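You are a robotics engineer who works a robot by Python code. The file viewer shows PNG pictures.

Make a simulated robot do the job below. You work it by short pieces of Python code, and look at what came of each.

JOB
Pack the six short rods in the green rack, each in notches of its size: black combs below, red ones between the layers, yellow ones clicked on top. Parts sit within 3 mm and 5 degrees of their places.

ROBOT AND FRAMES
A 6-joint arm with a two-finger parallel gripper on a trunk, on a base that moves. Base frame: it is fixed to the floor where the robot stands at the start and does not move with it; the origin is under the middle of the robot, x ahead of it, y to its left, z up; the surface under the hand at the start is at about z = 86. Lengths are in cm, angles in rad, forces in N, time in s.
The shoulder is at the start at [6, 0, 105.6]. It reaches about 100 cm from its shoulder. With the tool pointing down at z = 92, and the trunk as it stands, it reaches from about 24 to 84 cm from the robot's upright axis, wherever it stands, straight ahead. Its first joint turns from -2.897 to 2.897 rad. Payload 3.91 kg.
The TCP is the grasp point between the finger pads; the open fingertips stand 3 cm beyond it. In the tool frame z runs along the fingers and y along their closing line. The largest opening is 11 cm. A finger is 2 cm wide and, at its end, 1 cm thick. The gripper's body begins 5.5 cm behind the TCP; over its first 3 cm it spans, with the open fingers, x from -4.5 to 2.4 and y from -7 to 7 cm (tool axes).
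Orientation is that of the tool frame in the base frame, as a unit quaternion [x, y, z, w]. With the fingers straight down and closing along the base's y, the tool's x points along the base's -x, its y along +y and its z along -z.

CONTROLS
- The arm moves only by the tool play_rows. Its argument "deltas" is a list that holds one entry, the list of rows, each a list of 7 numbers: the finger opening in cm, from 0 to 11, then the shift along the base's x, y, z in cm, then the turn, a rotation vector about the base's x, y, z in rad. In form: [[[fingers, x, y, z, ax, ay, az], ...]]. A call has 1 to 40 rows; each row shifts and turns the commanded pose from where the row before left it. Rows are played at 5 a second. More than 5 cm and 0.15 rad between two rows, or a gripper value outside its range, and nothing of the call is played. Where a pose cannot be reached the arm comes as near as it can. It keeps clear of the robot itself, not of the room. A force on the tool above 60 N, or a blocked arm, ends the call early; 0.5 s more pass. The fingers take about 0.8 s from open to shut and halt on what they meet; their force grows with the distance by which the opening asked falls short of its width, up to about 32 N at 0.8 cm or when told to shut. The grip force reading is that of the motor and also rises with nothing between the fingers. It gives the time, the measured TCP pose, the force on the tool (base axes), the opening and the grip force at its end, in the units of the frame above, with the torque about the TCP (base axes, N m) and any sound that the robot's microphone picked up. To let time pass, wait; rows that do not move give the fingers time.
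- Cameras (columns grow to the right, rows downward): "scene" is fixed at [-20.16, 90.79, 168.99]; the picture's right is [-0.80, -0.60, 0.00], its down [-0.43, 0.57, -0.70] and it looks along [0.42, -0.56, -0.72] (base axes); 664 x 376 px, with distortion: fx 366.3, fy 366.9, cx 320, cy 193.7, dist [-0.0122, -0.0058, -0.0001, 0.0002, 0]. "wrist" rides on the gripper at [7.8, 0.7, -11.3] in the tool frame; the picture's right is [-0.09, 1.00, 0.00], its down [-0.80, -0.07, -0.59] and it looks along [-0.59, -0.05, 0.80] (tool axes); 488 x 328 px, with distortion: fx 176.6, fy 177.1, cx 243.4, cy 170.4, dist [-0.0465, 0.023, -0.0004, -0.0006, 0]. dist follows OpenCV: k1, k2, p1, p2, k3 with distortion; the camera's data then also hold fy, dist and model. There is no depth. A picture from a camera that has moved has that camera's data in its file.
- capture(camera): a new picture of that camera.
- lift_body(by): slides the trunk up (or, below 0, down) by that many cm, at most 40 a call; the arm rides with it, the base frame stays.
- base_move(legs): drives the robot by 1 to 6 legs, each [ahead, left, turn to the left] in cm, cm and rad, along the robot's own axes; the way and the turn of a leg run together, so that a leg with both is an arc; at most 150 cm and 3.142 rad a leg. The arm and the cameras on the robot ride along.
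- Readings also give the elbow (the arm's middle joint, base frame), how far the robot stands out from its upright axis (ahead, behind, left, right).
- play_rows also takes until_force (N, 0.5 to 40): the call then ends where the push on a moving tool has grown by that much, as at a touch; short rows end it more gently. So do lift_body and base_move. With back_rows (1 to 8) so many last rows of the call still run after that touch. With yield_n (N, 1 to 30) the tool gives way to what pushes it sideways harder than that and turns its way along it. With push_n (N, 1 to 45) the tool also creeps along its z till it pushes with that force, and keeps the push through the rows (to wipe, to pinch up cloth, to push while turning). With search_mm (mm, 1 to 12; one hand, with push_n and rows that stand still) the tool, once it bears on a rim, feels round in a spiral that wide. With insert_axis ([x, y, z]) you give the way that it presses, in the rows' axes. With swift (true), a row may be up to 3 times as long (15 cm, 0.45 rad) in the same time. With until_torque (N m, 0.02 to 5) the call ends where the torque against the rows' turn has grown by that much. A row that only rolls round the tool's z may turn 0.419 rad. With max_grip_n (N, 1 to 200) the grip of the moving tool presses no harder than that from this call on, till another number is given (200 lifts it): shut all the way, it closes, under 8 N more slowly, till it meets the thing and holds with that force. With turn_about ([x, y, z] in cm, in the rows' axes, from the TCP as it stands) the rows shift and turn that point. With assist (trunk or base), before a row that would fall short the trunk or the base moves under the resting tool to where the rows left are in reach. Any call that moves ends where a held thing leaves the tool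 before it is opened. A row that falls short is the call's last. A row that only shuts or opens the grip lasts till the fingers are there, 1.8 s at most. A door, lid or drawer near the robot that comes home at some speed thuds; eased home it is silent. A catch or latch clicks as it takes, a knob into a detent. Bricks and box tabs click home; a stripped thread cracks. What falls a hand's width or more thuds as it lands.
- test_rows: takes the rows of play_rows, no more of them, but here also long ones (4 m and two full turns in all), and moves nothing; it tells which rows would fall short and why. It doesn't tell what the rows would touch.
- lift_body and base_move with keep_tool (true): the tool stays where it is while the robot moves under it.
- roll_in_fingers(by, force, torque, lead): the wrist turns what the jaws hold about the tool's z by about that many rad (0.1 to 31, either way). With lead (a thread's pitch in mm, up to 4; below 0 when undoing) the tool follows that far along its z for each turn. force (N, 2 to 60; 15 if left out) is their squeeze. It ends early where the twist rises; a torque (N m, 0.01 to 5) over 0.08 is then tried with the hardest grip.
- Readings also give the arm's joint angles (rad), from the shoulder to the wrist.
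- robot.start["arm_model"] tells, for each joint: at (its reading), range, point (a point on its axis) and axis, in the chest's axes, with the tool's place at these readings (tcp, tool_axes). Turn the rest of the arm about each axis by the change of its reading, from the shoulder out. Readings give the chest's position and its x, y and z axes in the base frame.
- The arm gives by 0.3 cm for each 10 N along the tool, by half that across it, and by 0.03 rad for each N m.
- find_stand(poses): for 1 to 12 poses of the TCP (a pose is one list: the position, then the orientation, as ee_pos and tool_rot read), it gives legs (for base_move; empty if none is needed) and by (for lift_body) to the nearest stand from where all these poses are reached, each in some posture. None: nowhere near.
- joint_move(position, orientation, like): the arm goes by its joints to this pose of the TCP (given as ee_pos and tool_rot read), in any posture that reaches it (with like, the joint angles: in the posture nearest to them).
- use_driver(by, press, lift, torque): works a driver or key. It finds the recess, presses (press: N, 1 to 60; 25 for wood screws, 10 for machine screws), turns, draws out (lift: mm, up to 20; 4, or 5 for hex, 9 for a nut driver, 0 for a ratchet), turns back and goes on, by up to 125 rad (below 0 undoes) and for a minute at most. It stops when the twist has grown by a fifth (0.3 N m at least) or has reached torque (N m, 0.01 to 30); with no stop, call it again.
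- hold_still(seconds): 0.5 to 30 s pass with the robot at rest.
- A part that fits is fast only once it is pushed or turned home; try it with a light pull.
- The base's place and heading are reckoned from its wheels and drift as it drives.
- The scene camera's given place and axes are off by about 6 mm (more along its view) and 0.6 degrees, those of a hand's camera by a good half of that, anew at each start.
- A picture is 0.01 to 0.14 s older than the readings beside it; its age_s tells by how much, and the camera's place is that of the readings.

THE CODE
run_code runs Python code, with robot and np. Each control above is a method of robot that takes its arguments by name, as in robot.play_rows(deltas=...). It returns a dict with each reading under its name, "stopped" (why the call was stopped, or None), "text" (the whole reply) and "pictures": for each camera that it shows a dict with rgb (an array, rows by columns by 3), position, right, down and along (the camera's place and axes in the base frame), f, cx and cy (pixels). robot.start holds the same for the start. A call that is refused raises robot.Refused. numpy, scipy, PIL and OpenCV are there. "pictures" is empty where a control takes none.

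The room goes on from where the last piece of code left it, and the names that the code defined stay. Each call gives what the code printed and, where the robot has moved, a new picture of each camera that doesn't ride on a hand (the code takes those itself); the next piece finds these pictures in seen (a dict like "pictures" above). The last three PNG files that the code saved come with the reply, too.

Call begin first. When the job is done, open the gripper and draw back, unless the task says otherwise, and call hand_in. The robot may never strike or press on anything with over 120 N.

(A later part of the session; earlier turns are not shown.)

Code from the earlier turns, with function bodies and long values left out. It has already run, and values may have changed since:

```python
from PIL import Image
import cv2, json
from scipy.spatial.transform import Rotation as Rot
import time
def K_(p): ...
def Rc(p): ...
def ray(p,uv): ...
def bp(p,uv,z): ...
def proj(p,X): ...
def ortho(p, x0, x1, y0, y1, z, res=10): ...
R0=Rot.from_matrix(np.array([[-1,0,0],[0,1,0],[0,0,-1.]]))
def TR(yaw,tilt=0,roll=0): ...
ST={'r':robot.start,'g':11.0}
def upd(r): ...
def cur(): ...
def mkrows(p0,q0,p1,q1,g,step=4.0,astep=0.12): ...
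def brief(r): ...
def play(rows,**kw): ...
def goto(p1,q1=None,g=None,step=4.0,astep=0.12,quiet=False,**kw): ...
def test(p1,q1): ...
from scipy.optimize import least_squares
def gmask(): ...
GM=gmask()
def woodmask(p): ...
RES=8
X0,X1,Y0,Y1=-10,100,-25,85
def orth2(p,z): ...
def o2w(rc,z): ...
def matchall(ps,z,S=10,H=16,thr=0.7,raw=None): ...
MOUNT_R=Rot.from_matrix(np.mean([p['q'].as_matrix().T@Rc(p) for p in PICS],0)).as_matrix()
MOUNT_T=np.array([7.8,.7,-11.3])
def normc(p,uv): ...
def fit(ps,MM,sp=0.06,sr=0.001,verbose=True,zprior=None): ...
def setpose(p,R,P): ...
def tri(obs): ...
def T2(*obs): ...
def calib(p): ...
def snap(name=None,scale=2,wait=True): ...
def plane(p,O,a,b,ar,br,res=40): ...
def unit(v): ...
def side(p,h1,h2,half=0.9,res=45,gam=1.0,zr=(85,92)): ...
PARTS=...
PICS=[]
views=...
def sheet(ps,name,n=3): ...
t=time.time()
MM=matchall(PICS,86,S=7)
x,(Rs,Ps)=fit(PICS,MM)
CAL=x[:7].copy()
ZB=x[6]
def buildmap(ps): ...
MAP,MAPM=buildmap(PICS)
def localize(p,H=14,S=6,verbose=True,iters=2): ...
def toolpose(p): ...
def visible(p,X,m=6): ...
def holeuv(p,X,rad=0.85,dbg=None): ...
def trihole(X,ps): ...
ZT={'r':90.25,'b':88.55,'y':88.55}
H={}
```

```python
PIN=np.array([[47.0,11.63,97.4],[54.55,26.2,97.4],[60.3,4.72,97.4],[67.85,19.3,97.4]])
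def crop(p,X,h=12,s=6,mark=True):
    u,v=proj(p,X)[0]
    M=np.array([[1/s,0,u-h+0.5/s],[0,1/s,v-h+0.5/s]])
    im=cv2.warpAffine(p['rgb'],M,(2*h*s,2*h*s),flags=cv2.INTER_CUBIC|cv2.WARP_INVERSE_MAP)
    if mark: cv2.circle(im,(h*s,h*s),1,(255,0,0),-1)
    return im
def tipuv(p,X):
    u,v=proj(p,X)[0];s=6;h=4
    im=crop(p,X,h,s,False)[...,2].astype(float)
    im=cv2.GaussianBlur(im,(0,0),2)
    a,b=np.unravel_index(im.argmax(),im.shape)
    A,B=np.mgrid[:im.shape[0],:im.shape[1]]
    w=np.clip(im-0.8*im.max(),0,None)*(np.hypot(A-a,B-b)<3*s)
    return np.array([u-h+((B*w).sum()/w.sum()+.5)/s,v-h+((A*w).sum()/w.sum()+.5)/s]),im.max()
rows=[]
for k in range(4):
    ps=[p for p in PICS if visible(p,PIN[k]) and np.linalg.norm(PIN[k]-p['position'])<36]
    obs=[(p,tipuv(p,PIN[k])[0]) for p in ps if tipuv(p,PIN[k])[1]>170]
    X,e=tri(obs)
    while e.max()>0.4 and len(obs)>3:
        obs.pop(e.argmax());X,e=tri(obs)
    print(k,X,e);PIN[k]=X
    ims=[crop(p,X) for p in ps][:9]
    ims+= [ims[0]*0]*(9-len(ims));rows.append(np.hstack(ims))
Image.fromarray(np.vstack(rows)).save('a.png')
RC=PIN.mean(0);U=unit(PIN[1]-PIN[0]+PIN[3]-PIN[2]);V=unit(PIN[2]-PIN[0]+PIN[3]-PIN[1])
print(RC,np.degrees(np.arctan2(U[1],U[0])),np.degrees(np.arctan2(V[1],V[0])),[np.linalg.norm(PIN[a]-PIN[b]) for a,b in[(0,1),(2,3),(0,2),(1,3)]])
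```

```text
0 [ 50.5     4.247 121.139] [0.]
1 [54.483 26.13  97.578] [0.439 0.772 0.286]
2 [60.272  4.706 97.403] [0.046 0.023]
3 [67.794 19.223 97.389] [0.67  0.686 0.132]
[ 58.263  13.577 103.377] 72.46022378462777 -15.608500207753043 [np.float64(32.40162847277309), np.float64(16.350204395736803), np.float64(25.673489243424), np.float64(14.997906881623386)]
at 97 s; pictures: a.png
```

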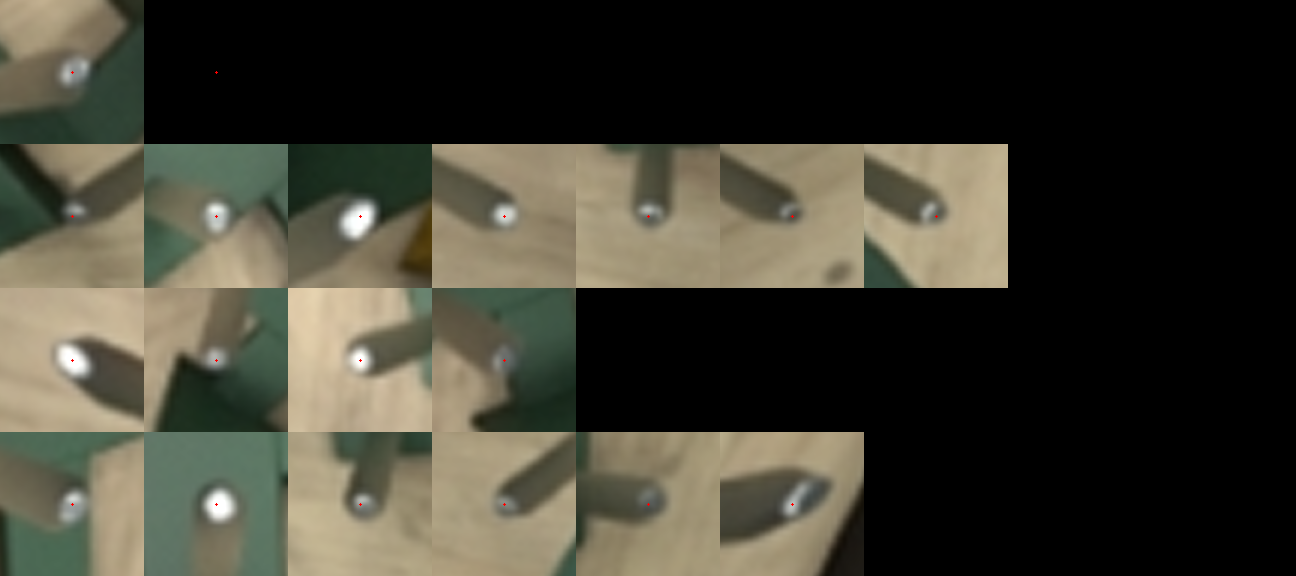

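```python
PIN[0]=[46.98,11.65,97.4];PIN[:,2]=97.4
def pinoff(p,X,zr=(93,96.3)):
    d=np.array([X[0],X[1],0])-p['position']*[1,1,0]
    if np.linalg.norm(d)<4.5: return None
    if not(visible(p,[X[0],X[1],zr[0]]) and visible(p,[X[0],X[1],zr[1]])): return None
    d=unit(d);n=np.array([-d[1],d[0],0])
    im=plane(p,[X[0],X[1],0],n,[0,0,1],(-1,1.001),zr,50).astype(float)
    g=np.linalg.norm(np.gradient(cv2.GaussianBlur(im,(0,0),1.5),axis=1),axis=2)
    g=np.median(g,0);a=np.arange(len(g))/50-1
    def pk(lo,hi):
        i=np.where((a>lo)&(a<hi))[0];j=i[g[i].argmax()]
        w=np.clip(g[j-8:j+9]-0.6*g[j],0,None);return (a[j-8:j+9]*w).sum()/w.sum(),g[j]
    l,gl=pk(-0.75,-0.25);r,gr=pk(0.25,0.75)
    return n,(l+r)/2,r-l,min(gl,gr)
def fitpin(X,ps,zr=(93,96.3),verbose=True):
    o=[pinoff(p,X,zr) for p in ps if np.linalg.norm(X-p['position'])<38];o=[a for a in o if a is not None and a[3]>2.0]
    A=np.array([a[0][:2] for a in o]);b=np.array([a[1] for a in o])
    d=np.linalg.lstsq(A,b,rcond=None)[0]
    if verbose: print(X[:2]+d,'res',b-A@d,'dia',np.array([a[2] for a in o]))
    return X+[d[0],d[1],0]
for k in range(4): PIN[k]=fitpin(PIN[k],PICS)
RC=PIN.mean(0);U=unit(PIN[1]-PIN[0]+PIN[3]-PIN[2]);V=unit(PIN[2]-PIN[0]+PIN[3]-PIN[1])
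print(RC,np.degrees(np.arctan2(U[1],U[0])),np.degrees(np.arctan2(V[1],V[0])),[np.linalg.norm(PIN[a]-PIN[b]) for a,b in[(0,1),(2,3),(0,2),(1,3)]])
ims=[]
for i in [8,9,11,13]:
    im=plane(PICS[i],[RC[0],RC[1],86.95],V,U,(-15,15),(-12,12),22)
    for a in(-7.5,7.5):
        for b in(-8.2,8.2): cv2.circle(im,(int((a+15)*22),int((12-b)*22)),10,(255,0,0),1)
    ims.append(im)
Image.fromarray(np.vstack([np.hstack(ims[:2]),np.hstack(ims[2:])])).save('a.png')
```

```text
[46.942 11.591] res [-0.019 -0.012  0.012] dia [0.947 1.01  0.942]
[54.463 26.174] res [-0.004 -0.    -0.003  0.003 -0.001] dia [0.946 0.99  0.963 0.94  0.955]
[60.277  4.749] res [ 0. -0. -0.] dia [0.965 1.005 0.94 ]
[67.808 19.317] res [ 0.039 -0.007 -0.017 -0.017] dia [0.93  0.948 0.988 0.959]
[57.373 15.458 97.4  ] 62.69025594894183 -27.179510765675836 [np.float64(16.408199443934702), np.float64(16.40020961374731), np.float64(14.987741599045588), np.float64(15.003869173721332)]
at 97 s; pictures: a.png
```

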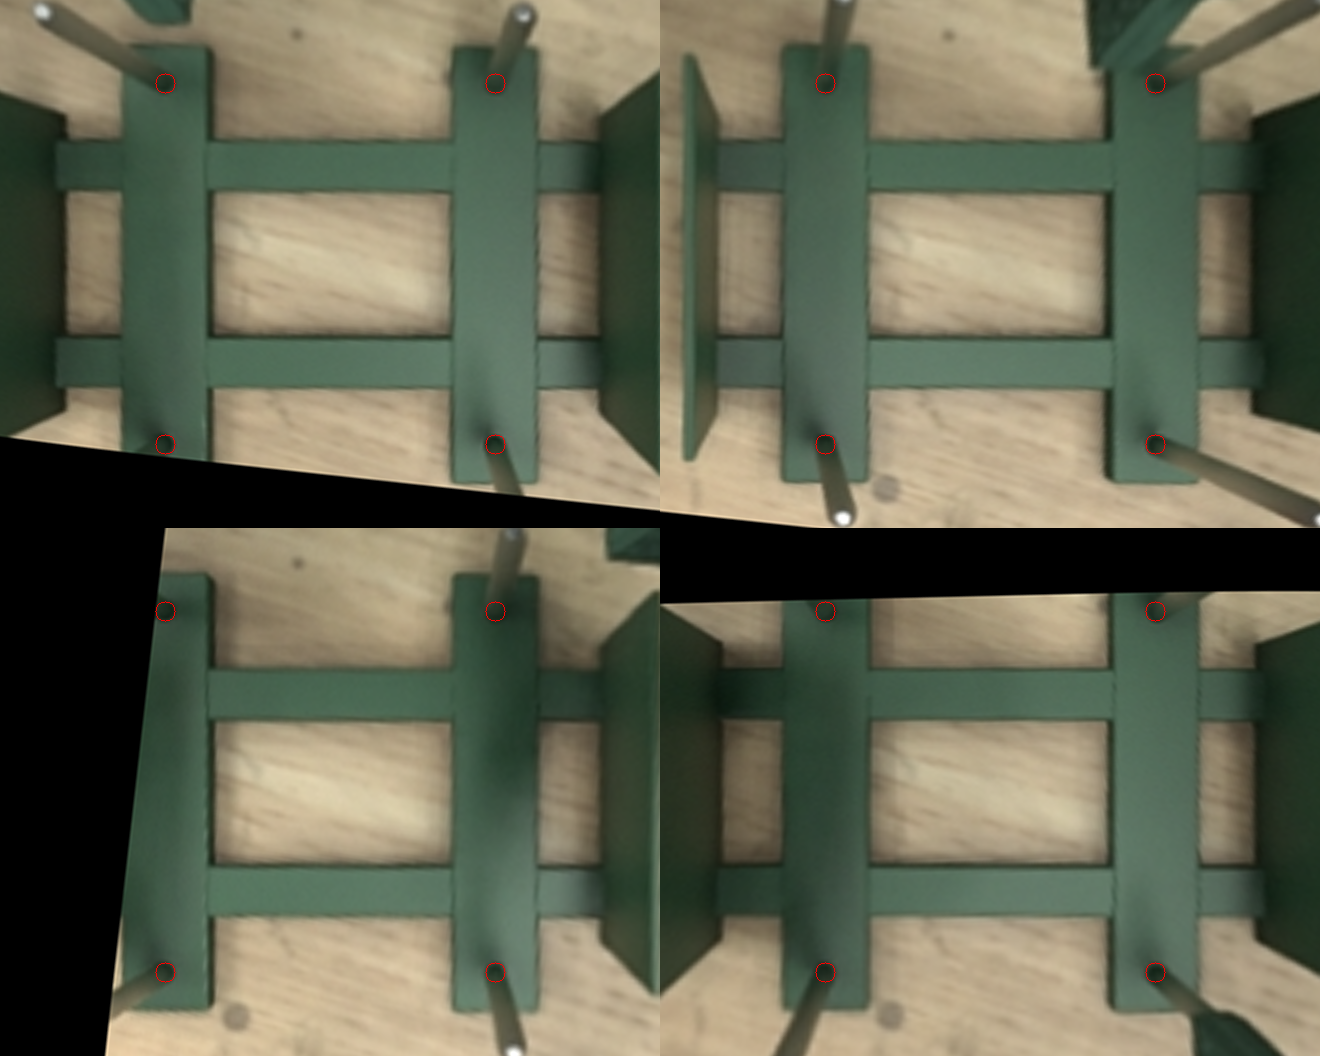

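```python
RY=62.75;U=np.array([np.cos(np.radians(RY)),np.sin(np.radians(RY)),0]);V=np.array([U[1],-U[0],0]);RC[2]=0
def ypr(q): return (q*R0.inv()).as_euler('ZYX',degrees=True)
def look(name=None,verbose=False):
    p=snap(name);e=localize(p,verbose=verbose);p['T'],p['Q']=toolpose(p);p['loc']=e is not None;return p
def rel(d,rv=(0,0,0),g=None,n=1,**kw):
    if g is None:g=ST['g']
    return play([[g]+list(np.array(d,float)/n)+list(np.array(rv,float)/n)]*n,**kw)
def servo(P,q,tol=0.04,atol=0.12,n=4,name=None):
    for i in range(n):
        p=look(name)
        d=np.array(P)-p['T'];rv=(q*p['Q'].inv()).as_rotvec()
        print(' servo err',d,np.degrees(rv),'loc',p['loc'])
        if abs(d).max()<tol and np.degrees(abs(rv).max())<atol: break
        if i<n-1:
            assert np.linalg.norm(d)<1.5
            rel(d,rv)
    return p
def yawof(d): return np.degrees(np.arctan2(d[1],d[0]))
C=(H['b1'][0]+H['b1'][1])/2;yw=yawof(H['b1'][0]-H['b1'][1]);print(C,yw)
goto([C[0],C[1],104],TR(yw),g=4.5);goto([C[0],C[1],94],TR(yw))
p=servo([C[0],C[1],94],TR(yw))
def drawtool(p,pts,s=3,col=(255,0,0)):
    im=cv2.resize(p['rgb'],None,fx=s,fy=s,interpolation=cv2.INTER_CUBIC)
    T,Q=toolpose(p)
    for u,v in proj(p,T+Q.apply(np.array(pts,float))): cv2.circle(im,(int((u+.5)*s),int((v+.5)*s)),2,col,-1)
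    return im
w=p['w']/2
im=drawtool(p,[[a,b*w,z] for a in(-1,1) for b in(-1,1) for z in(3,2,1,0,-1,-2)])
Image.fromarray(im[:700,300:1200]).save('a.png')
```

```text
[19.841 32.344 88.501] -45.38787747434016
t 98.6 pos [ 19.82  32.16 104.26] ypr [-45.178  -0.018   0.256] F [0.7, -0.8, -0.1] T [0.02, -0.01, 0.02] w 4.48 gf 0.1 stop None {}
t 99.7 pos [19.95 32.47 93.89] ypr [-45.178   0.018  -0.256] F [0.3, -0.5, 1.0] T [0.0, 0.0, -0.05] w 4.48 gf 0.1 stop None {}
 servo err [-0.074 -0.01   0.098] [ 0.228 -0.118 -0.139] loc True
 servo err [-0.047 -0.1    0.068] [ 0.213 -0.088  0.363] loc True
 servo err [ 0.036 -0.007  0.005] [-0.062  0.336 -0.138] loc True
 servo err [ 0.045  0.023 -0.035] [-0.08  -0.333 -0.122] loc True
at 103 s; pictures: scene, a.png
```

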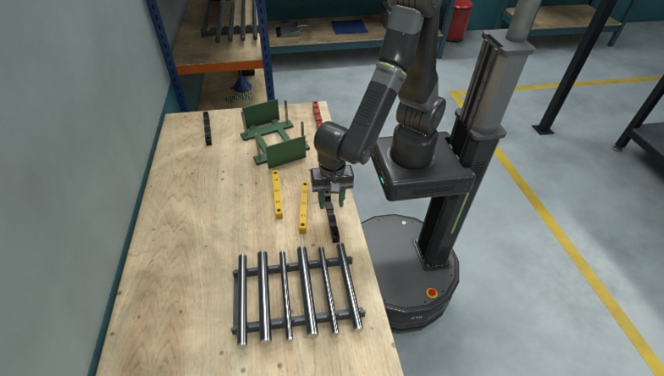

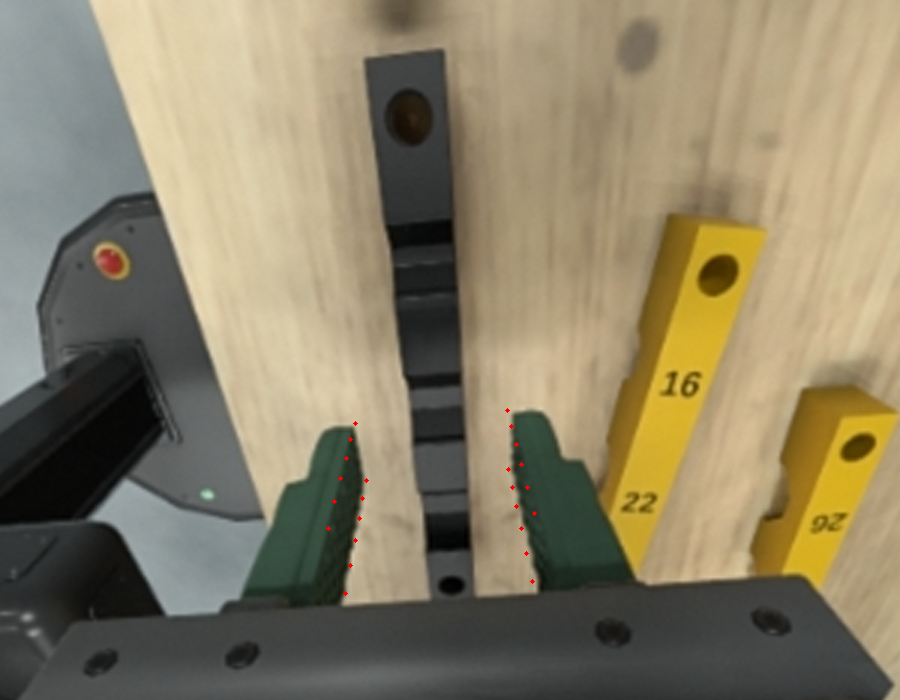

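```python
def pick(C,yw,ztcp,gopen=4.5,zh=None):
    q=TR(yw)
    p=look();d=np.array([C[0],C[1],ztcp])-p['T']
    r=rel(d,(q*p['Q'].inv()).as_rotvec()*0.5,g=gopen,n=max(1,int(np.ceil(np.linalg.norm(d)/0.8))),until_force=6);brief(r)
    assert not r['stopped']
    p=servo([C[0],C[1],ztcp],q,tol=0.08,atol=0.45,n=3)
    return p
def close(f=200,g=0):
    r=play([[g,0,0,0,0,0,0]],max_grip_n=f);r=play([[g,0,0,0,0,0,0]]*3);brief(r);return r
p=pick(C,yw,89.55)
close()
pg=look('a.png');print(pg['T'],ypr(pg['Q']))
r=rel([0,0,3],n=3);brief(r)
r=rel([0,0,11],n=4);brief(r)
p=look('b.png')
```

```text
t 105.8 pos [20.02 32.4  89.46] ypr [-45.645   0.15    0.061] F [-0.3, 0.7, 0.4] T [0.03, -0.02, -0.01] w 4.48 gf 0.0 stop None {}
 servo err [-0.028  0.016  0.107] [-0.169 -0.015  0.279] loc True
 servo err [ 0.022  0.055 -0.095] [ 0.035 -0.046 -0.239] loc True
 servo err [ 0.03  -0.044  0.024] [-0.004 -0.031  0.278] loc True
t 110.0 pos [19.9  32.42 89.49] ypr [-45.539  -0.194  -0.167] F [-0.3, 0.0, -0.3] T [-0.01, -0.02, -0.02] w 1.97 gf 31.9 stop None {}
[19.821 32.395 89.479] [-45.665  -0.173  -0.085]
t 111.7 pos [19.82 32.36 92.64] ypr [-45.539  -0.194  -0.167] F [-0.5, 0.4, -1.1] T [0.0, -0.02, 0.0] w 1.97 gf 31.9 stop None {}
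t 113.5 pos [ 19.76  32.37 103.56] ypr [-45.539  -0.194  -0.167] F [-0.2, -0.6, -1.3] T [0.02, -0.02, -0.01] w 1.97 gf 31.6 stop None {}
code7:22: RuntimeWarning: overflow encountered in cast
  uv=proj(p,P).astype(np.float32);uv[~ok]=-10
at 114 s; pictures: scene, a.png, b.png
```

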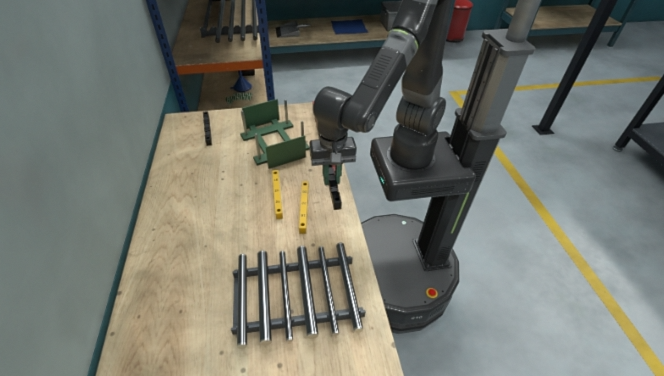

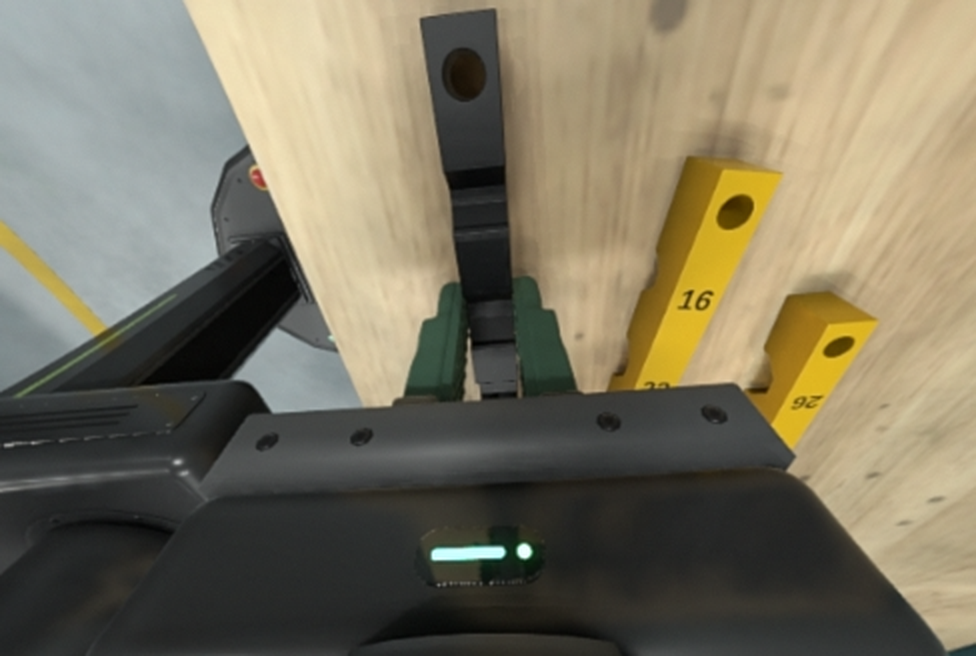

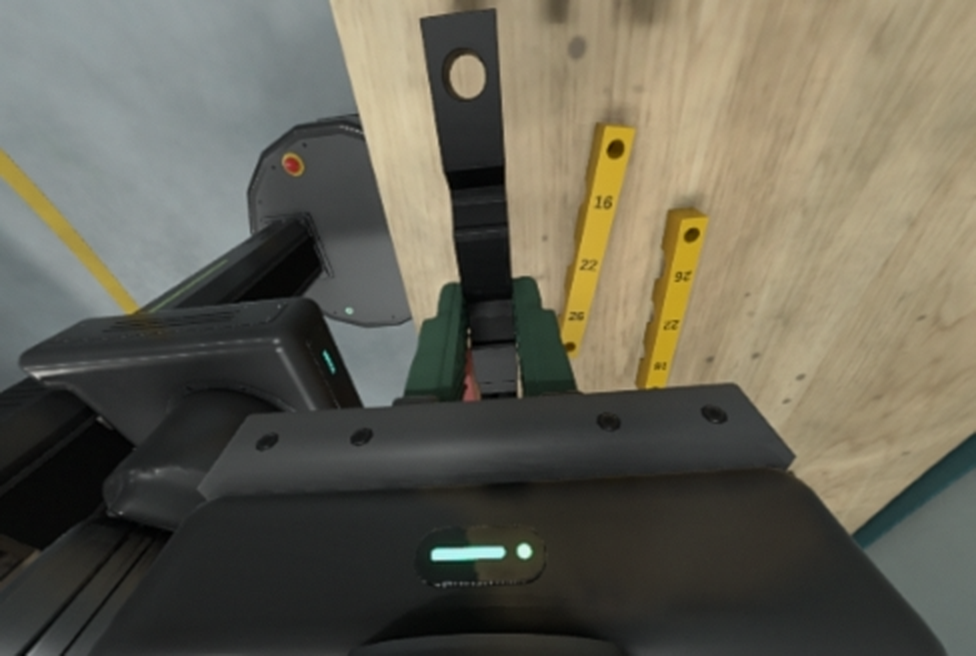

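```python
import warnings;warnings.filterwarnings('ignore')
def toolplane(p,z,ar=(-6,11),br=(-2.5,2.5),res=60):
    T,Q=toolpose(p)
    return plane(p,T+Q.apply([0,0,z]),Q.apply([1,0,0]),Q.apply([0,1,0]),ar,br,res)
def edgey(p,z,xs,res=60):
    im=toolplane(p,z).astype(float)
    g=np.linalg.norm(np.gradient(cv2.GaussianBlur(im,(0,0),1.5),axis=0),axis=2);b=2.5-np.arange(im.shape[0])/res
    out=[]
    for x0,x1 in xs:
        gg=g[:,int((x0+6)*res):int((x1+6)*res)].mean(1);e=[]
        for lo,hi in((-1.35,-0.7),(0.7,1.35)):
            i=np.where((b>lo)&(b<hi))[0];j=i[gg[i].argmax()];w=np.clip(gg[j-8:j+9]-.6*gg[j],0,None);e.append((b[j-8:j+9]*w).sum()/w.sum())
        out.append([(x0+x1)/2,e[0],e[1],(e[0]+e[1])/2,e[1]-e[0]])
    return np.array(out)
def holet(p,z,x0=8.2,y0=0):
    # circle of radius .55 with the strongest rim
    res=60;im=toolplane(p,z).astype(float);im=cv2.GaussianBlur(np.log(im+10),(0,0),1.5)
    gx=np.gradient(im,axis=1);gy=np.gradient(im,axis=0)
    th=np.linspace(0,2*np.pi,60,endpoint=False);best=None
    from scipy.ndimage import map_coordinates as mc
    G=np.linalg.norm(gx,axis=2)**2+np.linalg.norm(gy,axis=2)**2;G=G**0.25
    for x in np.arange(x0-.4,x0+.4,.01):
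        for y in np.arange(y0-.3,y0+.3,.01):
            s=G[np.round((2.5-y-.555*np.sin(th))*res).astype(int),np.round((x+6+.555*np.cos(th))*res).astype(int)].mean()
            if best is None or s>best[0]:best=(s,x,y)
    return np.array(best[1:])
def showhand(ps,z,hx):
    ims=[]
    for p in ps:
        im=(255*(toolplane(p,z)/255.)**.6).astype(np.uint8)
        cv2.circle(im,(int((hx[0]+6)*60),int((2.5-hx[1])*60)),33,(255,0,0),1)
        for y in(-1,1): cv2.line(im,(0,int((2.5-y)*60)),(1020,int((2.5-y)*60)),(0,255,255),1)
        ims.append(im)
    return np.vstack(ims)
zt=pg['T'][2]-88.5;hx=holet(pg,zt);print(zt,hx,holet(p,zt));print(edgey(p,zt,[(8.9,9.3),(6,7.4),(1.6,3.6)]))
Image.fromarray(showhand([pg,p],zt,hx)).save('a.png')
```

```text
0.9793432485861047 [8.22 0.  ] [8.08 0.13]
[[ 9.1   -0.954  1.034  0.04   1.988]
 [ 6.7   -0.948  1.034  0.043  1.981]
 [ 2.6   -0.937  1.024  0.044  1.961]]
at 114 s; pictures: a.png
```

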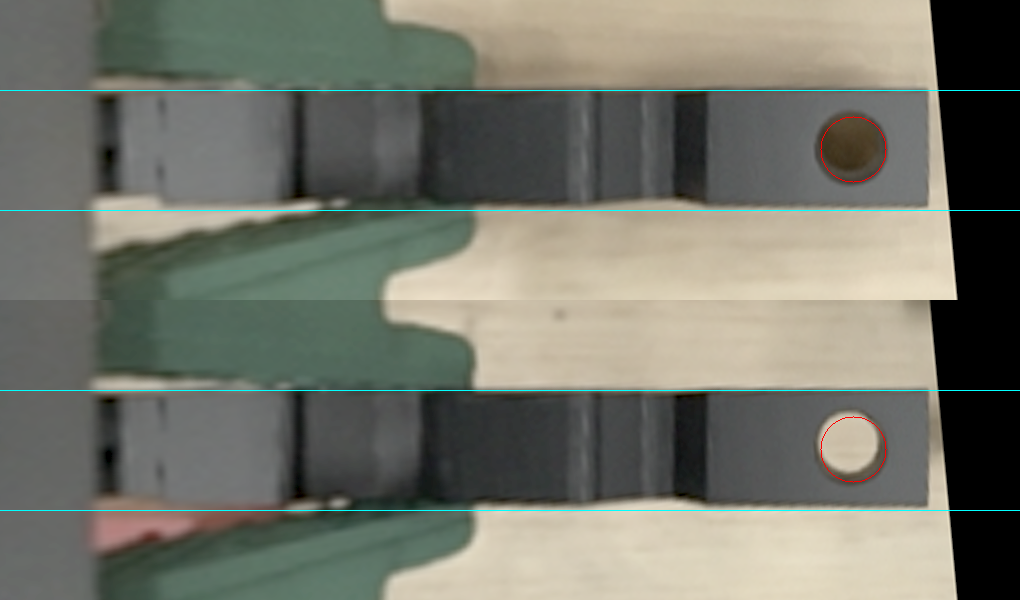

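```python
QR=TR(RY)
def slot(s,off,z):
    P=RC+s*7.5*V-QR.apply([off[0],off[1],0]);P[2]=z;return P
def overlay(p,name,extra=None,s=3):
    im=cv2.resize(p['rgb'],None,fx=s,fy=s,interpolation=cv2.INTER_CUBIC)
    th=np.linspace(0,2*np.pi,24)
    def poly(P,col):
        c=(np.array(P)-p['position'])@Rc(p)
        if (c[:,2]<2).any() or (np.hypot(c[:,0],c[:,1])/c[:,2]>1.9).any(): return
        cv2.polylines(im,[((proj(p,P)+.5)*s).astype(np.int32)],False,col,1)
    for X in PIN:
        poly(np.c_[X[0]+.5*np.cos(th),X[1]+.5*np.sin(th),np.full(24,96.8)],(255,0,0))
    for sg in(-1,1):
        for e in(-1.9,1.9): poly([RC+(sg*7.5+e)*V+a*U+[0,0,86.95] for a in np.linspace(-9.9,9.9,12)],(0,255,255))
    for P in (extra or []): poly(P,(255,0,255))
    Image.fromarray(im[:690]).save(name)
off=[-0.02,0.04]
goto([30,28,105],TR(0));goto(slot(-1,off,105),QR,step=3)
goto(slot(-1,off,102.2),QR)
p=servo(slot(-1,off,102.2),QR,tol=0.05,atol=0.25,n=5);overlay(p,'a.png')
```

```text
t 115.0 pos [ 22.1   31.55 103.83] ypr [-35.384  -0.07   -0.218] F [0.8, 0.4, -0.1] T [-0.03, -0.02, 0.01] w 0.0 gf 25.0 stop stopped in row 3: the held thing left the tool; the commanded pose is now the measured one {}
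t 118.6 pos [ 50.88  18.68 105.12] ypr [62.517  0.136  0.217] F [0.0, 0.4, -0.6] T [-0.03, -0.01, 0.02] w 0.0 gf 25.2 stop None {}
t 119.4 pos [ 50.62  18.86 102.08] ypr [62.93  0.    0.  ] F [-0.4, 0.6, 0.1] T [-0.02, 0.0, 0.05] w 0.0 gf 25.3 stop None {}
 servo err [0.056 0.145 0.164] [-0.212  0.141 -0.021] loc True
 servo err [-0.064 -0.026 -0.015] [ 0.347 -0.018 -0.018] loc True
 servo err [-0.043 -0.003  0.048] [-0.073 -0.057 -0.033] loc True
at 122 s; pictures: scene, a.png
```

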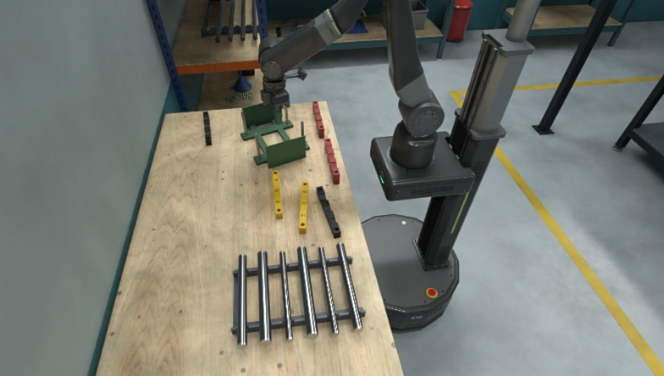

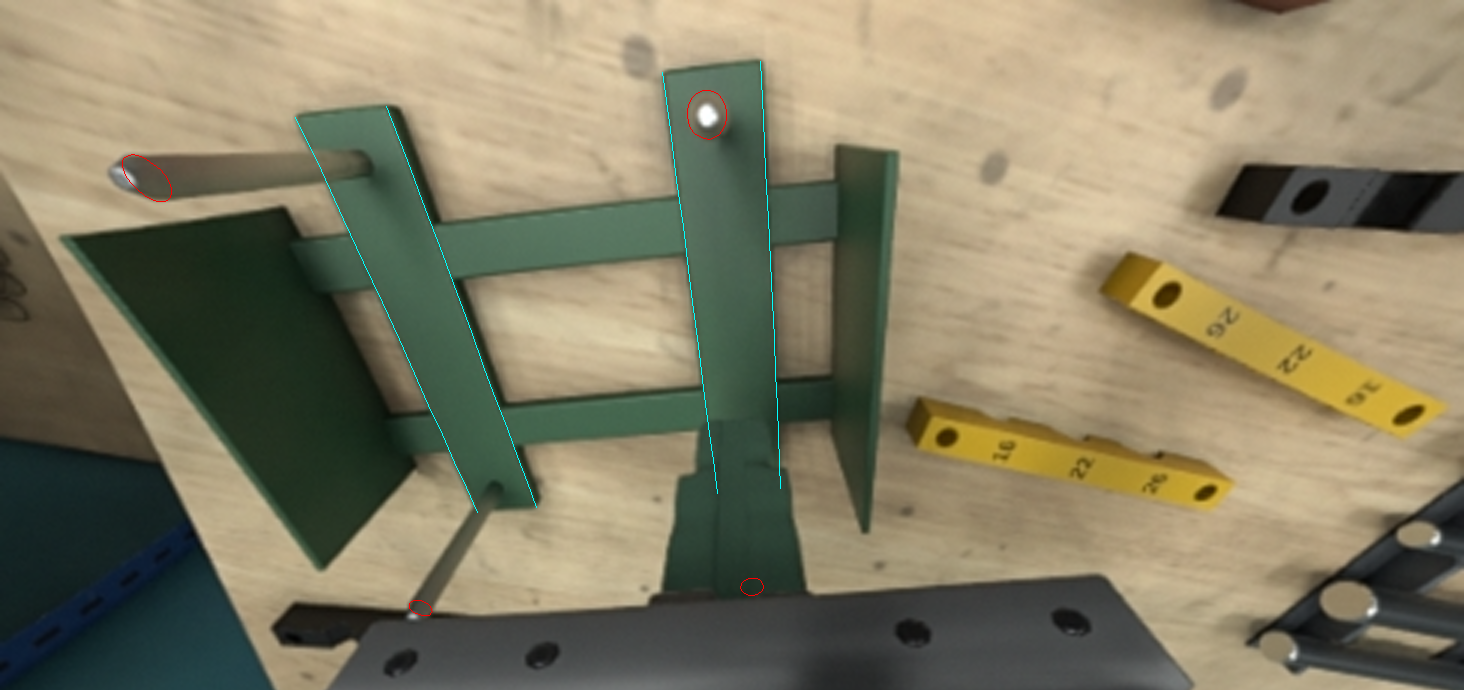

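```python
_goto=goto
def goto(*a,**k):
    r=_goto(*a,**k)
    if r['stopped']: print(r['text']);raise RuntimeError('stopped')
    return r
goto([44,24,107],TR(45),g=4.5);goto([27,37,102],TR(45,0));p1=look('a.png')
goto([22,32,100],TR(-37,0));p2=look('b.png')
for k in ['y1','y2','r1']:
    for X in H[k]:
        for p in (p1,p2):
            if visible(p,X):
                h=holeuv(p,X)
                if h: print(k,h[3]-X)
```

```text
t 123.1 pos [ 43.63  23.96 107.13] ypr [45.028 -0.044  0.106] F [1.2, 1.2, -1.1] T [0.0, 0.03, 0.01] w 4.49 gf 0.1 stop None {}
t 124.8 pos [ 27.23  37.16 101.96] ypr [45.178 -0.15   0.062] F [1.2, -0.5, 0.7] T [-0.01, -0.01, 0.03] w 4.49 gf 0.1 stop None {}
t 128.1 pos [ 22.09  31.84 100.  ] ypr [-36.942  -0.29   -0.145] F [0.2, -0.5, -0.1] T [-0.01, 0.0, 0.0] w 4.49 gf 0.1 stop None {}
y1 [0.005 0.022 0.   ]
y1 [0.    0.013 0.   ]
y2 [0.005 0.02  0.   ]
y2 [-0.002  0.012  0.   ]
y2 [0.015 0.018 0.   ]
y2 [0.104 0.213 0.   ]
at 129 s; pictures: scene, a.png, b.png
```

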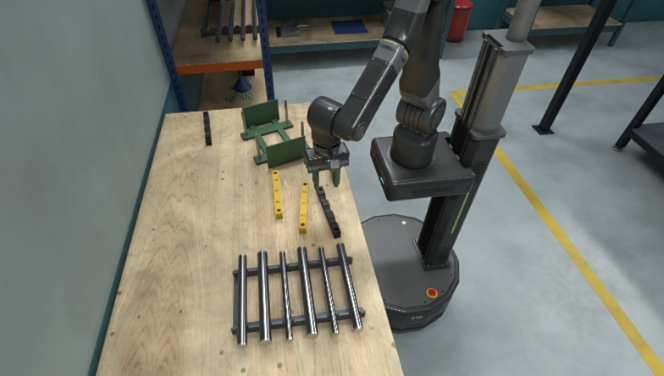

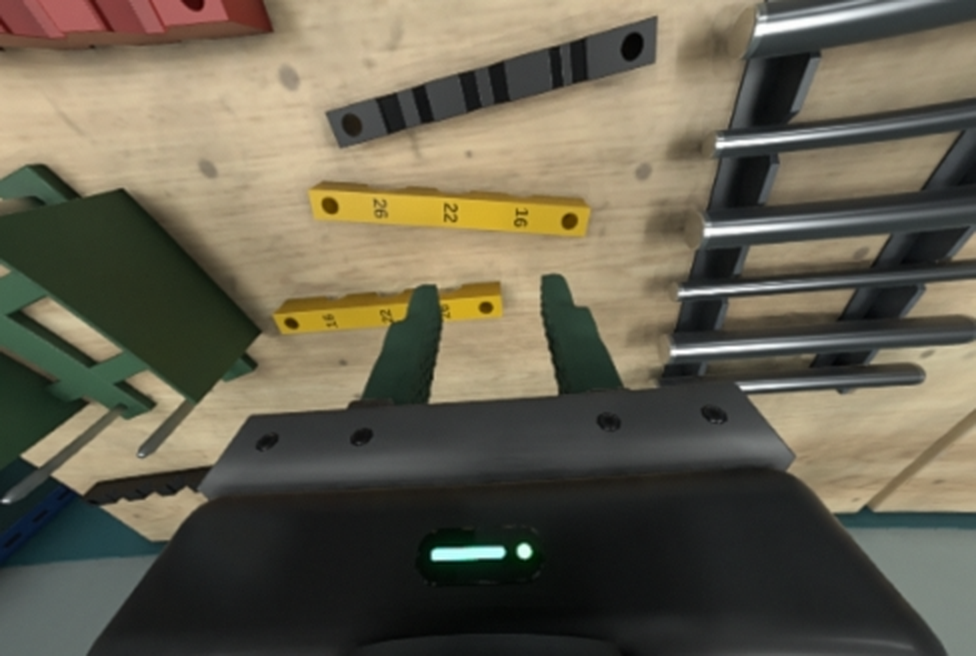

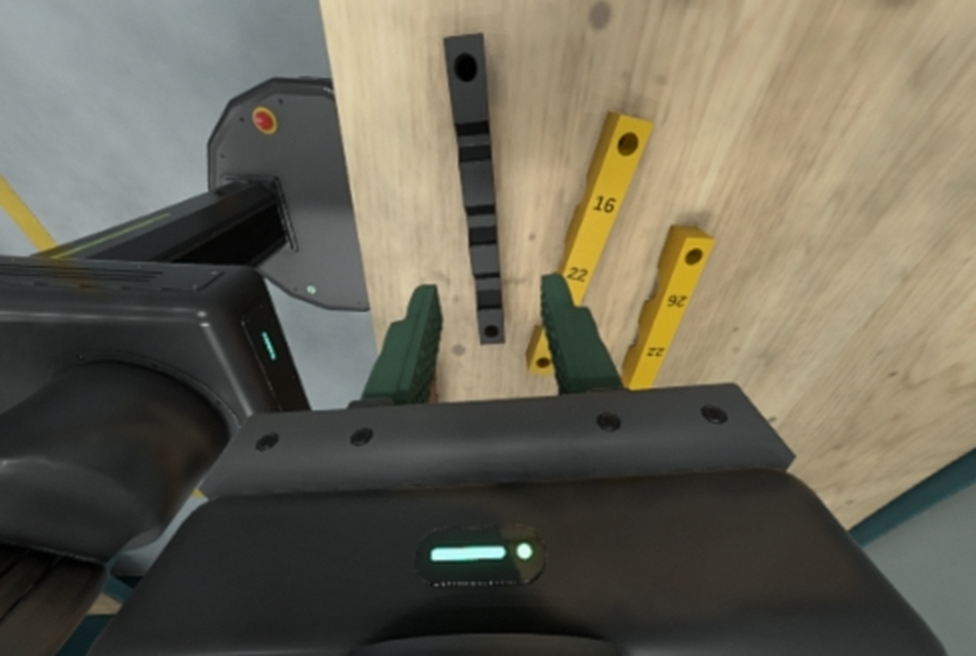

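```python
def h2(pa,ua,pb,ub):
    X,e=tri([(pa,(np.array(ua)-.5)/2),(pb,(np.array(ub)-.5)/2)]);return trihole(X,[pa,pb])
a=h2(p1,(351,125),p2,(491,331));b=h2(p1,(633,46),p2,(465,67));print(a,b,np.linalg.norm(a[0]-b[0]))
H['b1']=[a[0],b[0]]
D=unit((a[0]-b[0])*[1,1,0]);yw=yawof(D);C=(a[0]+b[0])/2-2.3*D;print(C,yw)
goto([C[0],C[1],94],TR(yw),step=2);p=servo([C[0],C[1],94],TR(yw),tol=.08,atol=.3,n=3)
p=pick(C,yw,89.45)
close()
pg=look();print(pg['T'],ypr(pg['Q']))
r=rel([0,0,1],n=3);brief(r)
# try the hold with small turns and shifts 1 cm over the bench
for k in range(2):
    r=play([[0,0,0,0,0,0,.05]]*2+[[0,0,0,0,0,0,-.05]]*4+[[0,0,0,0,0,0,.05]]*2);brief(r)
upd(robot.hold_still(seconds=5))
p=look()
zt=pg['T'][2]-88.5;hx=holet(pg,zt,5.9);print(zt,hx);print(edgey(p,zt,[(6.6,7.0),(3.7,5.1)]))
Image.fromarray(showhand([pg,p],zt,hx)).save('a.png')
```

```text
(array([27.876, 26.777, 88.53 ]), array([0.192, 0.125]), np.float64(1.1569086606471735)) (array([14.877, 36.718, 88.648]), array([0.024, 0.019]), np.float64(1.1575258739387229)) 16.364718444377086
[19.55  33.144 88.589] -37.407652444673786
t 129.9 pos [19.4  33.17 93.94] ypr [-37.341  -0.072   0.145] F [0.3, 0.7, -0.2] T [0.02, 0.01, -0.02] w 4.49 gf 0.1 stop None {}
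 servo err [0.129 0.065 0.123] [-0.018  0.172  0.041] loc True
 servo err [ 0.019 -0.01  -0.043] [-0.029  0.142  0.029] loc True
t 134.9 pos [19.46 33.23 89.58] ypr [-37.341  -0.109   0.037] F [0.4, 0.1, 0.6] T [0.06, 0.01, 0.0] w 4.49 gf 0.0 stop None {}
 servo err [-0.001  0.029 -0.12 ] [0.073 0.126 0.025] loc True
 servo err [-0.078  0.023  0.006] [-0.049  0.114 -0.018] loc True
t 138.4 pos [19.51 33.25 89.53] ypr [-37.341   0.291   0.144] F [-1.4, 0.3, 3.5] T [0.16, 0.33, 0.11] w 1.95 gf 32.1 stop None {}
[19.54  33.164 89.441] [-37.423   0.252   0.108]
t 139.9 pos [19.61 33.3  90.43] ypr [-37.341   0.291   0.144] F [-0.1, 0.6, -0.4] T [-0.02, 0.04, 0.02] w 1.95 gf 31.7 stop None {}
t 141.8 pos [19.55 33.33 90.46] ypr [-37.558   0.035  -0.254] F [-0.4, 0.6, -1.3] T [-0.03, 0.03, 0.0] w 1.95 gf 31.5 stop None {}
t 143.9 pos [19.64 33.32 90.34] ypr [-37.45    0.254   0.035] F [-0.2, -0.6, -1.4] T [0.02, 0.03, 0.01] w 1.95 gf 31.4 stop None {}
0.94078022752403 [5.94 0.05]
[[ 6.8   -0.931  1.056  0.062  1.987]
 [ 4.4   -0.928  1.051  0.062  1.979]]
at 149 s; pictures: scene, a.png
```

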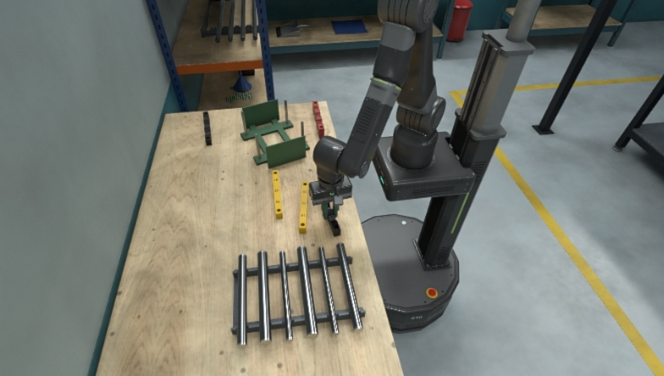

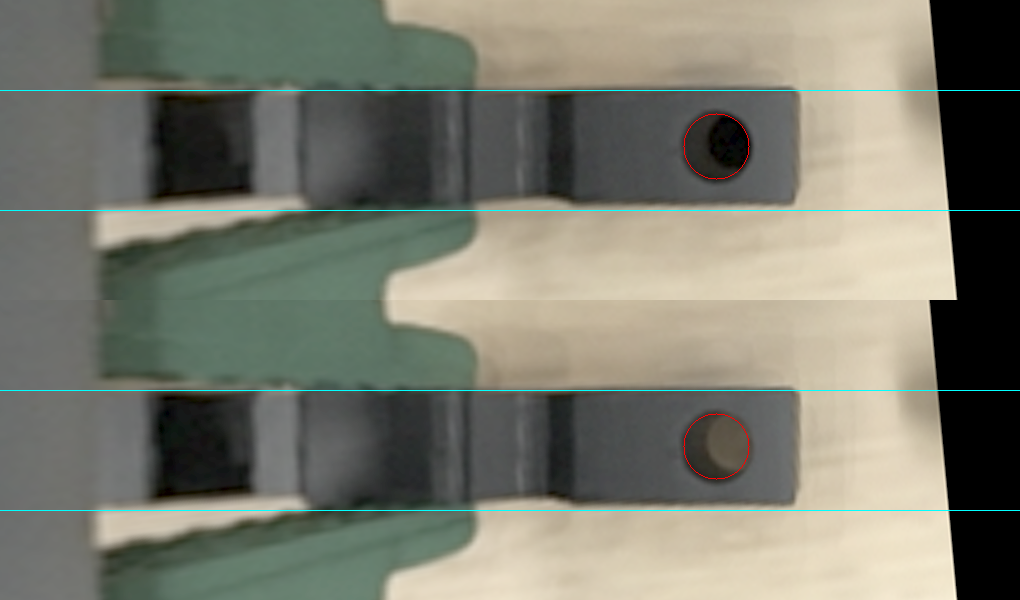

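```python
def smooth(p1,q1=None,v=1.6,w=0.07,g=None,quiet=False,**kw):
    p0,q0=cur()
    if q1 is None:q1=q0
    if g is None:g=ST['g']
    d=np.array(p1,float)-p0;rv=(q1*q0.inv()).as_rotvec()
    n=int(max(1,np.ceil(np.linalg.norm(d)/v),np.ceil(np.linalg.norm(rv)/w)))
    wts=np.array([.25,.6]+[1]*max(n-1,0)+[.6,.25]);wts/=wts.sum()
    r=play([[g]+list(d*a)+list(rv*a) for a in wts],**kw)
    if not quiet or r['stopped']:brief(r)
    if r['stopped']: raise RuntimeError('stopped')
    return r
off=[5.94-8.2,0.06]
smooth([C[0],C[1],95.5]);smooth([30,33,96],QR)
smooth([36,28,103],QR);smooth(slot(-1,off,102.3),QR)
p=servo(slot(-1,off,102.2),QR,tol=0.05,atol=0.25,n=5);overlay(p,'a.png')
Image.fromarray(showhand([pg,p],zt,hx)).save('b.png')
```

```text
t 151.0 pos [19.6  33.1  95.53] ypr [-37.45    0.145   0.072] F [0.3, 0.0, -1.3] T [0.0, 0.01, 0.02] w 1.95 gf 31.9 stop None {}
t 156.9 pos [29.8  33.11 96.02] ypr [62.674  0.043 -0.511] F [0.0, 0.0, -1.0] T [-0.04, 0.0, -0.01] w 1.95 gf 31.8 stop None {}
t 159.4 pos [ 36.18  27.95 103.17] ypr [62.674 -0.119  0.196] F [-0.3, -0.1, -0.7] T [-0.03, 0.0, 0.0] w 1.95 gf 32.3 stop None {}
t 163.1 pos [ 49.56  16.83 102.21] ypr [62.772 -0.119  0.196] F [-0.1, -0.5, -1.5] T [-0.05, -0.01, -0.03] w 1.95 gf 32.1 stop None {}
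 servo err [0.101 0.139 0.022] [-0.291 -0.113  0.064] loc True
 servo err [ 0.009 -0.086  0.009] [0.195 0.104 0.059] loc True
 servo err [-0.016 -0.009 -0.029] [ 0.007 -0.155 -0.342] loc True
 servo err [-0.022 -0.001  0.067] [ 0.072 -0.232  0.155] loc True
 servo err [-0.     0.028 -0.059] [-0.18   0.113  0.154] loc True
at 168 s; pictures: scene, a.png, b.png
```

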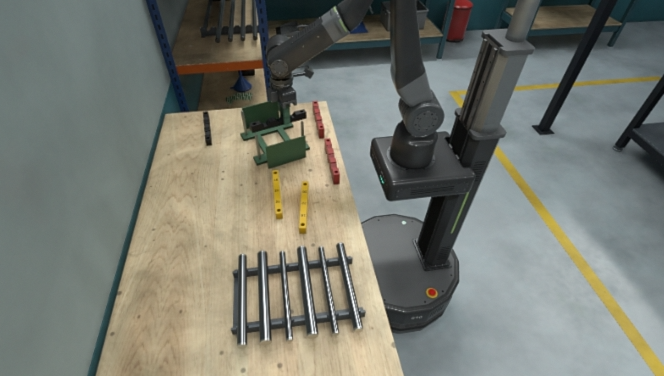

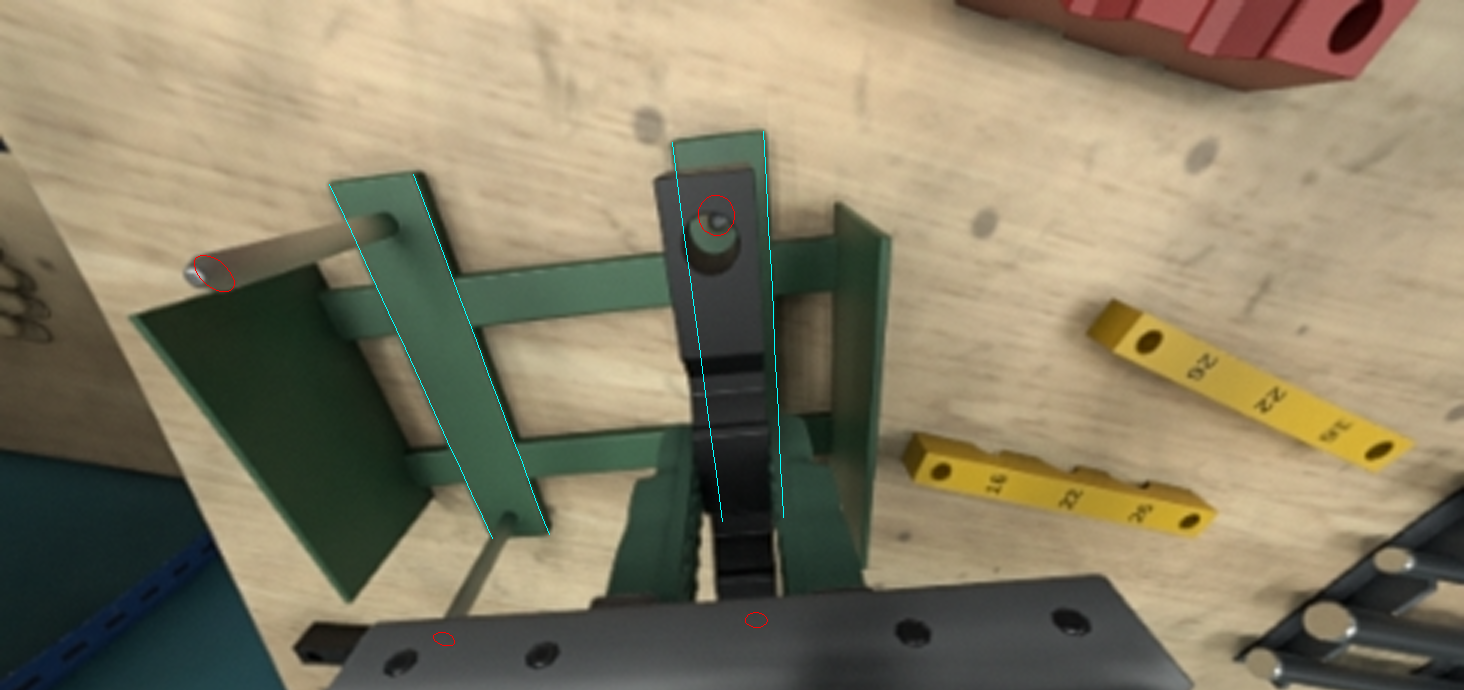

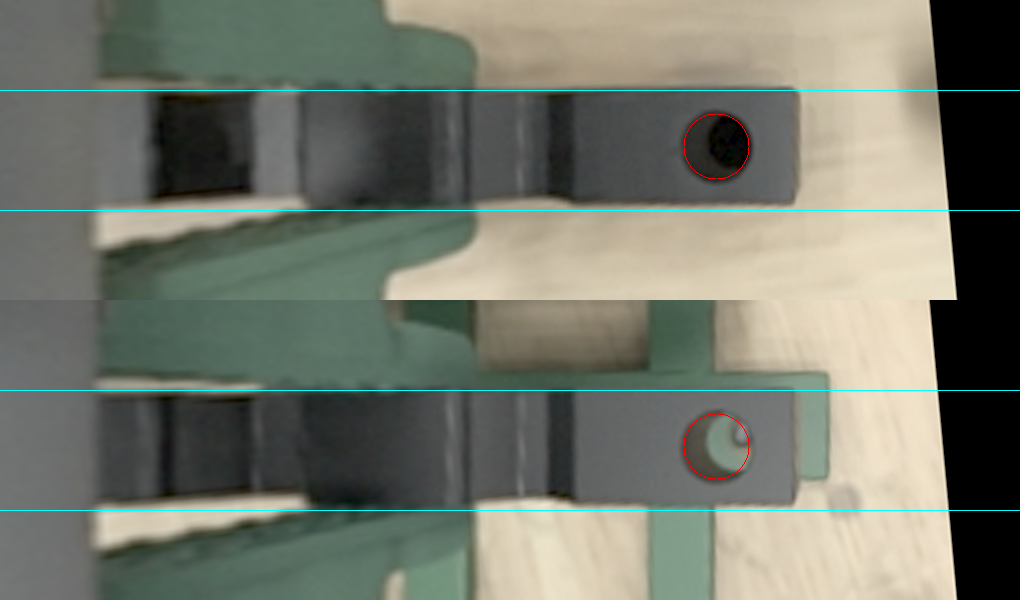

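```python
def down(dz,f=5,st=0.3):
    r=rel([0,0,-dz],n=int(np.ceil(dz/st)),until_force=f);brief(r);return r
def err(P,q=None,name=None):
    p=look(name);q=q or QR
    print(' err',np.array(P)-p['T'],np.degrees((q*p['Q'].inv()).as_rotvec()),'F',ST['r']['force'],ST['r']['ft_torque'],p['loc']);return p
r=down(3.0)
p=err(slot(-1,off,99.2));overlay(p,'a.png')
```

```text
t 170.1 pos [49.78 16.94 99.14] ypr [62.674 -0.157  0.038] F [-0.1, 0.3, -0.9] T [0.0, 0.01, 0.0] w 1.95 gf 32.0 stop None {}
 err [-0.011  0.036 -0.011] [-0.168  0.145  0.162] F [0.0, -1.2, -0.6] [-0.02, 0.03, -0.01] True
at 171 s; pictures: scene, a.png
```

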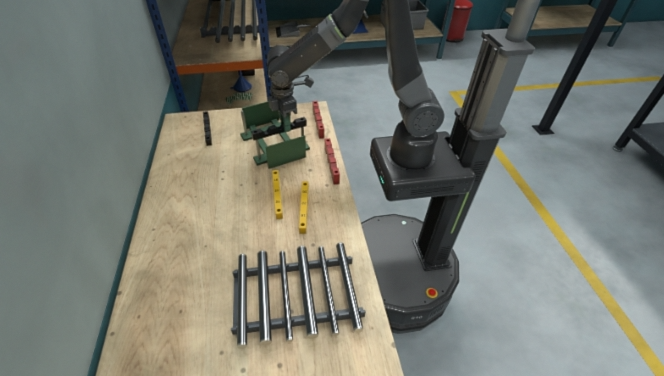

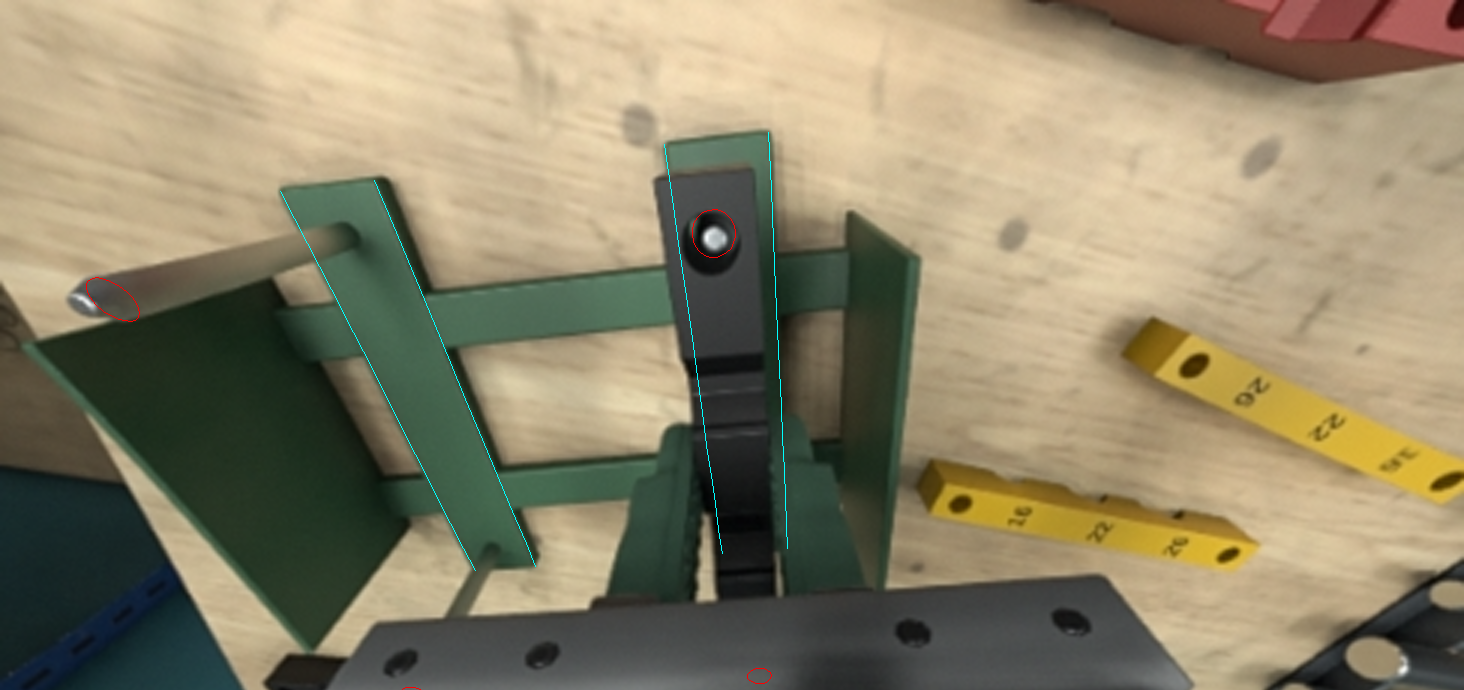

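```python
r=down(7.5,st=.5)
p=err(slot(-1,off,90.45))
if not r['stopped']:
    r=down(1.6,f=4,st=.12)
    p=err(slot(-1,off,90.45))
overlay(p,'a.png')
```

```text
t 174.1 pos [49.66 16.97 91.76] ypr [62.674 -0.157  0.038] F [-0.1, 0.7, -1.2] T [0.0, 0.03, -0.02] w 1.95 gf 32.2 stop None {}
 err [ 0.015  0.037 -1.243] [-0.121  0.073  0.16 ] F [-0.3, 0.9, -0.7] [-0.02, 0.01, 0.0] True
t 177.6 pos [49.73 16.99 90.78] ypr [62.674  0.098  0.06 ] F [-0.7, -0.3, 0.0] T [-0.1, 0.07, -0.01] w 1.95 gf 31.3 stop stopped in row 13: the force on the tool changed by as much as was asked; the commanded pose now lies on the row's line, as far along as the tool got {}
 err [ 0.044  0.015 -0.214] [-0.081  0.033  0.159] F [-0.5, 0.3, 0.6] [-0.05, 0.04, 0.01] True
at 178 s; pictures: scene, a.png
```

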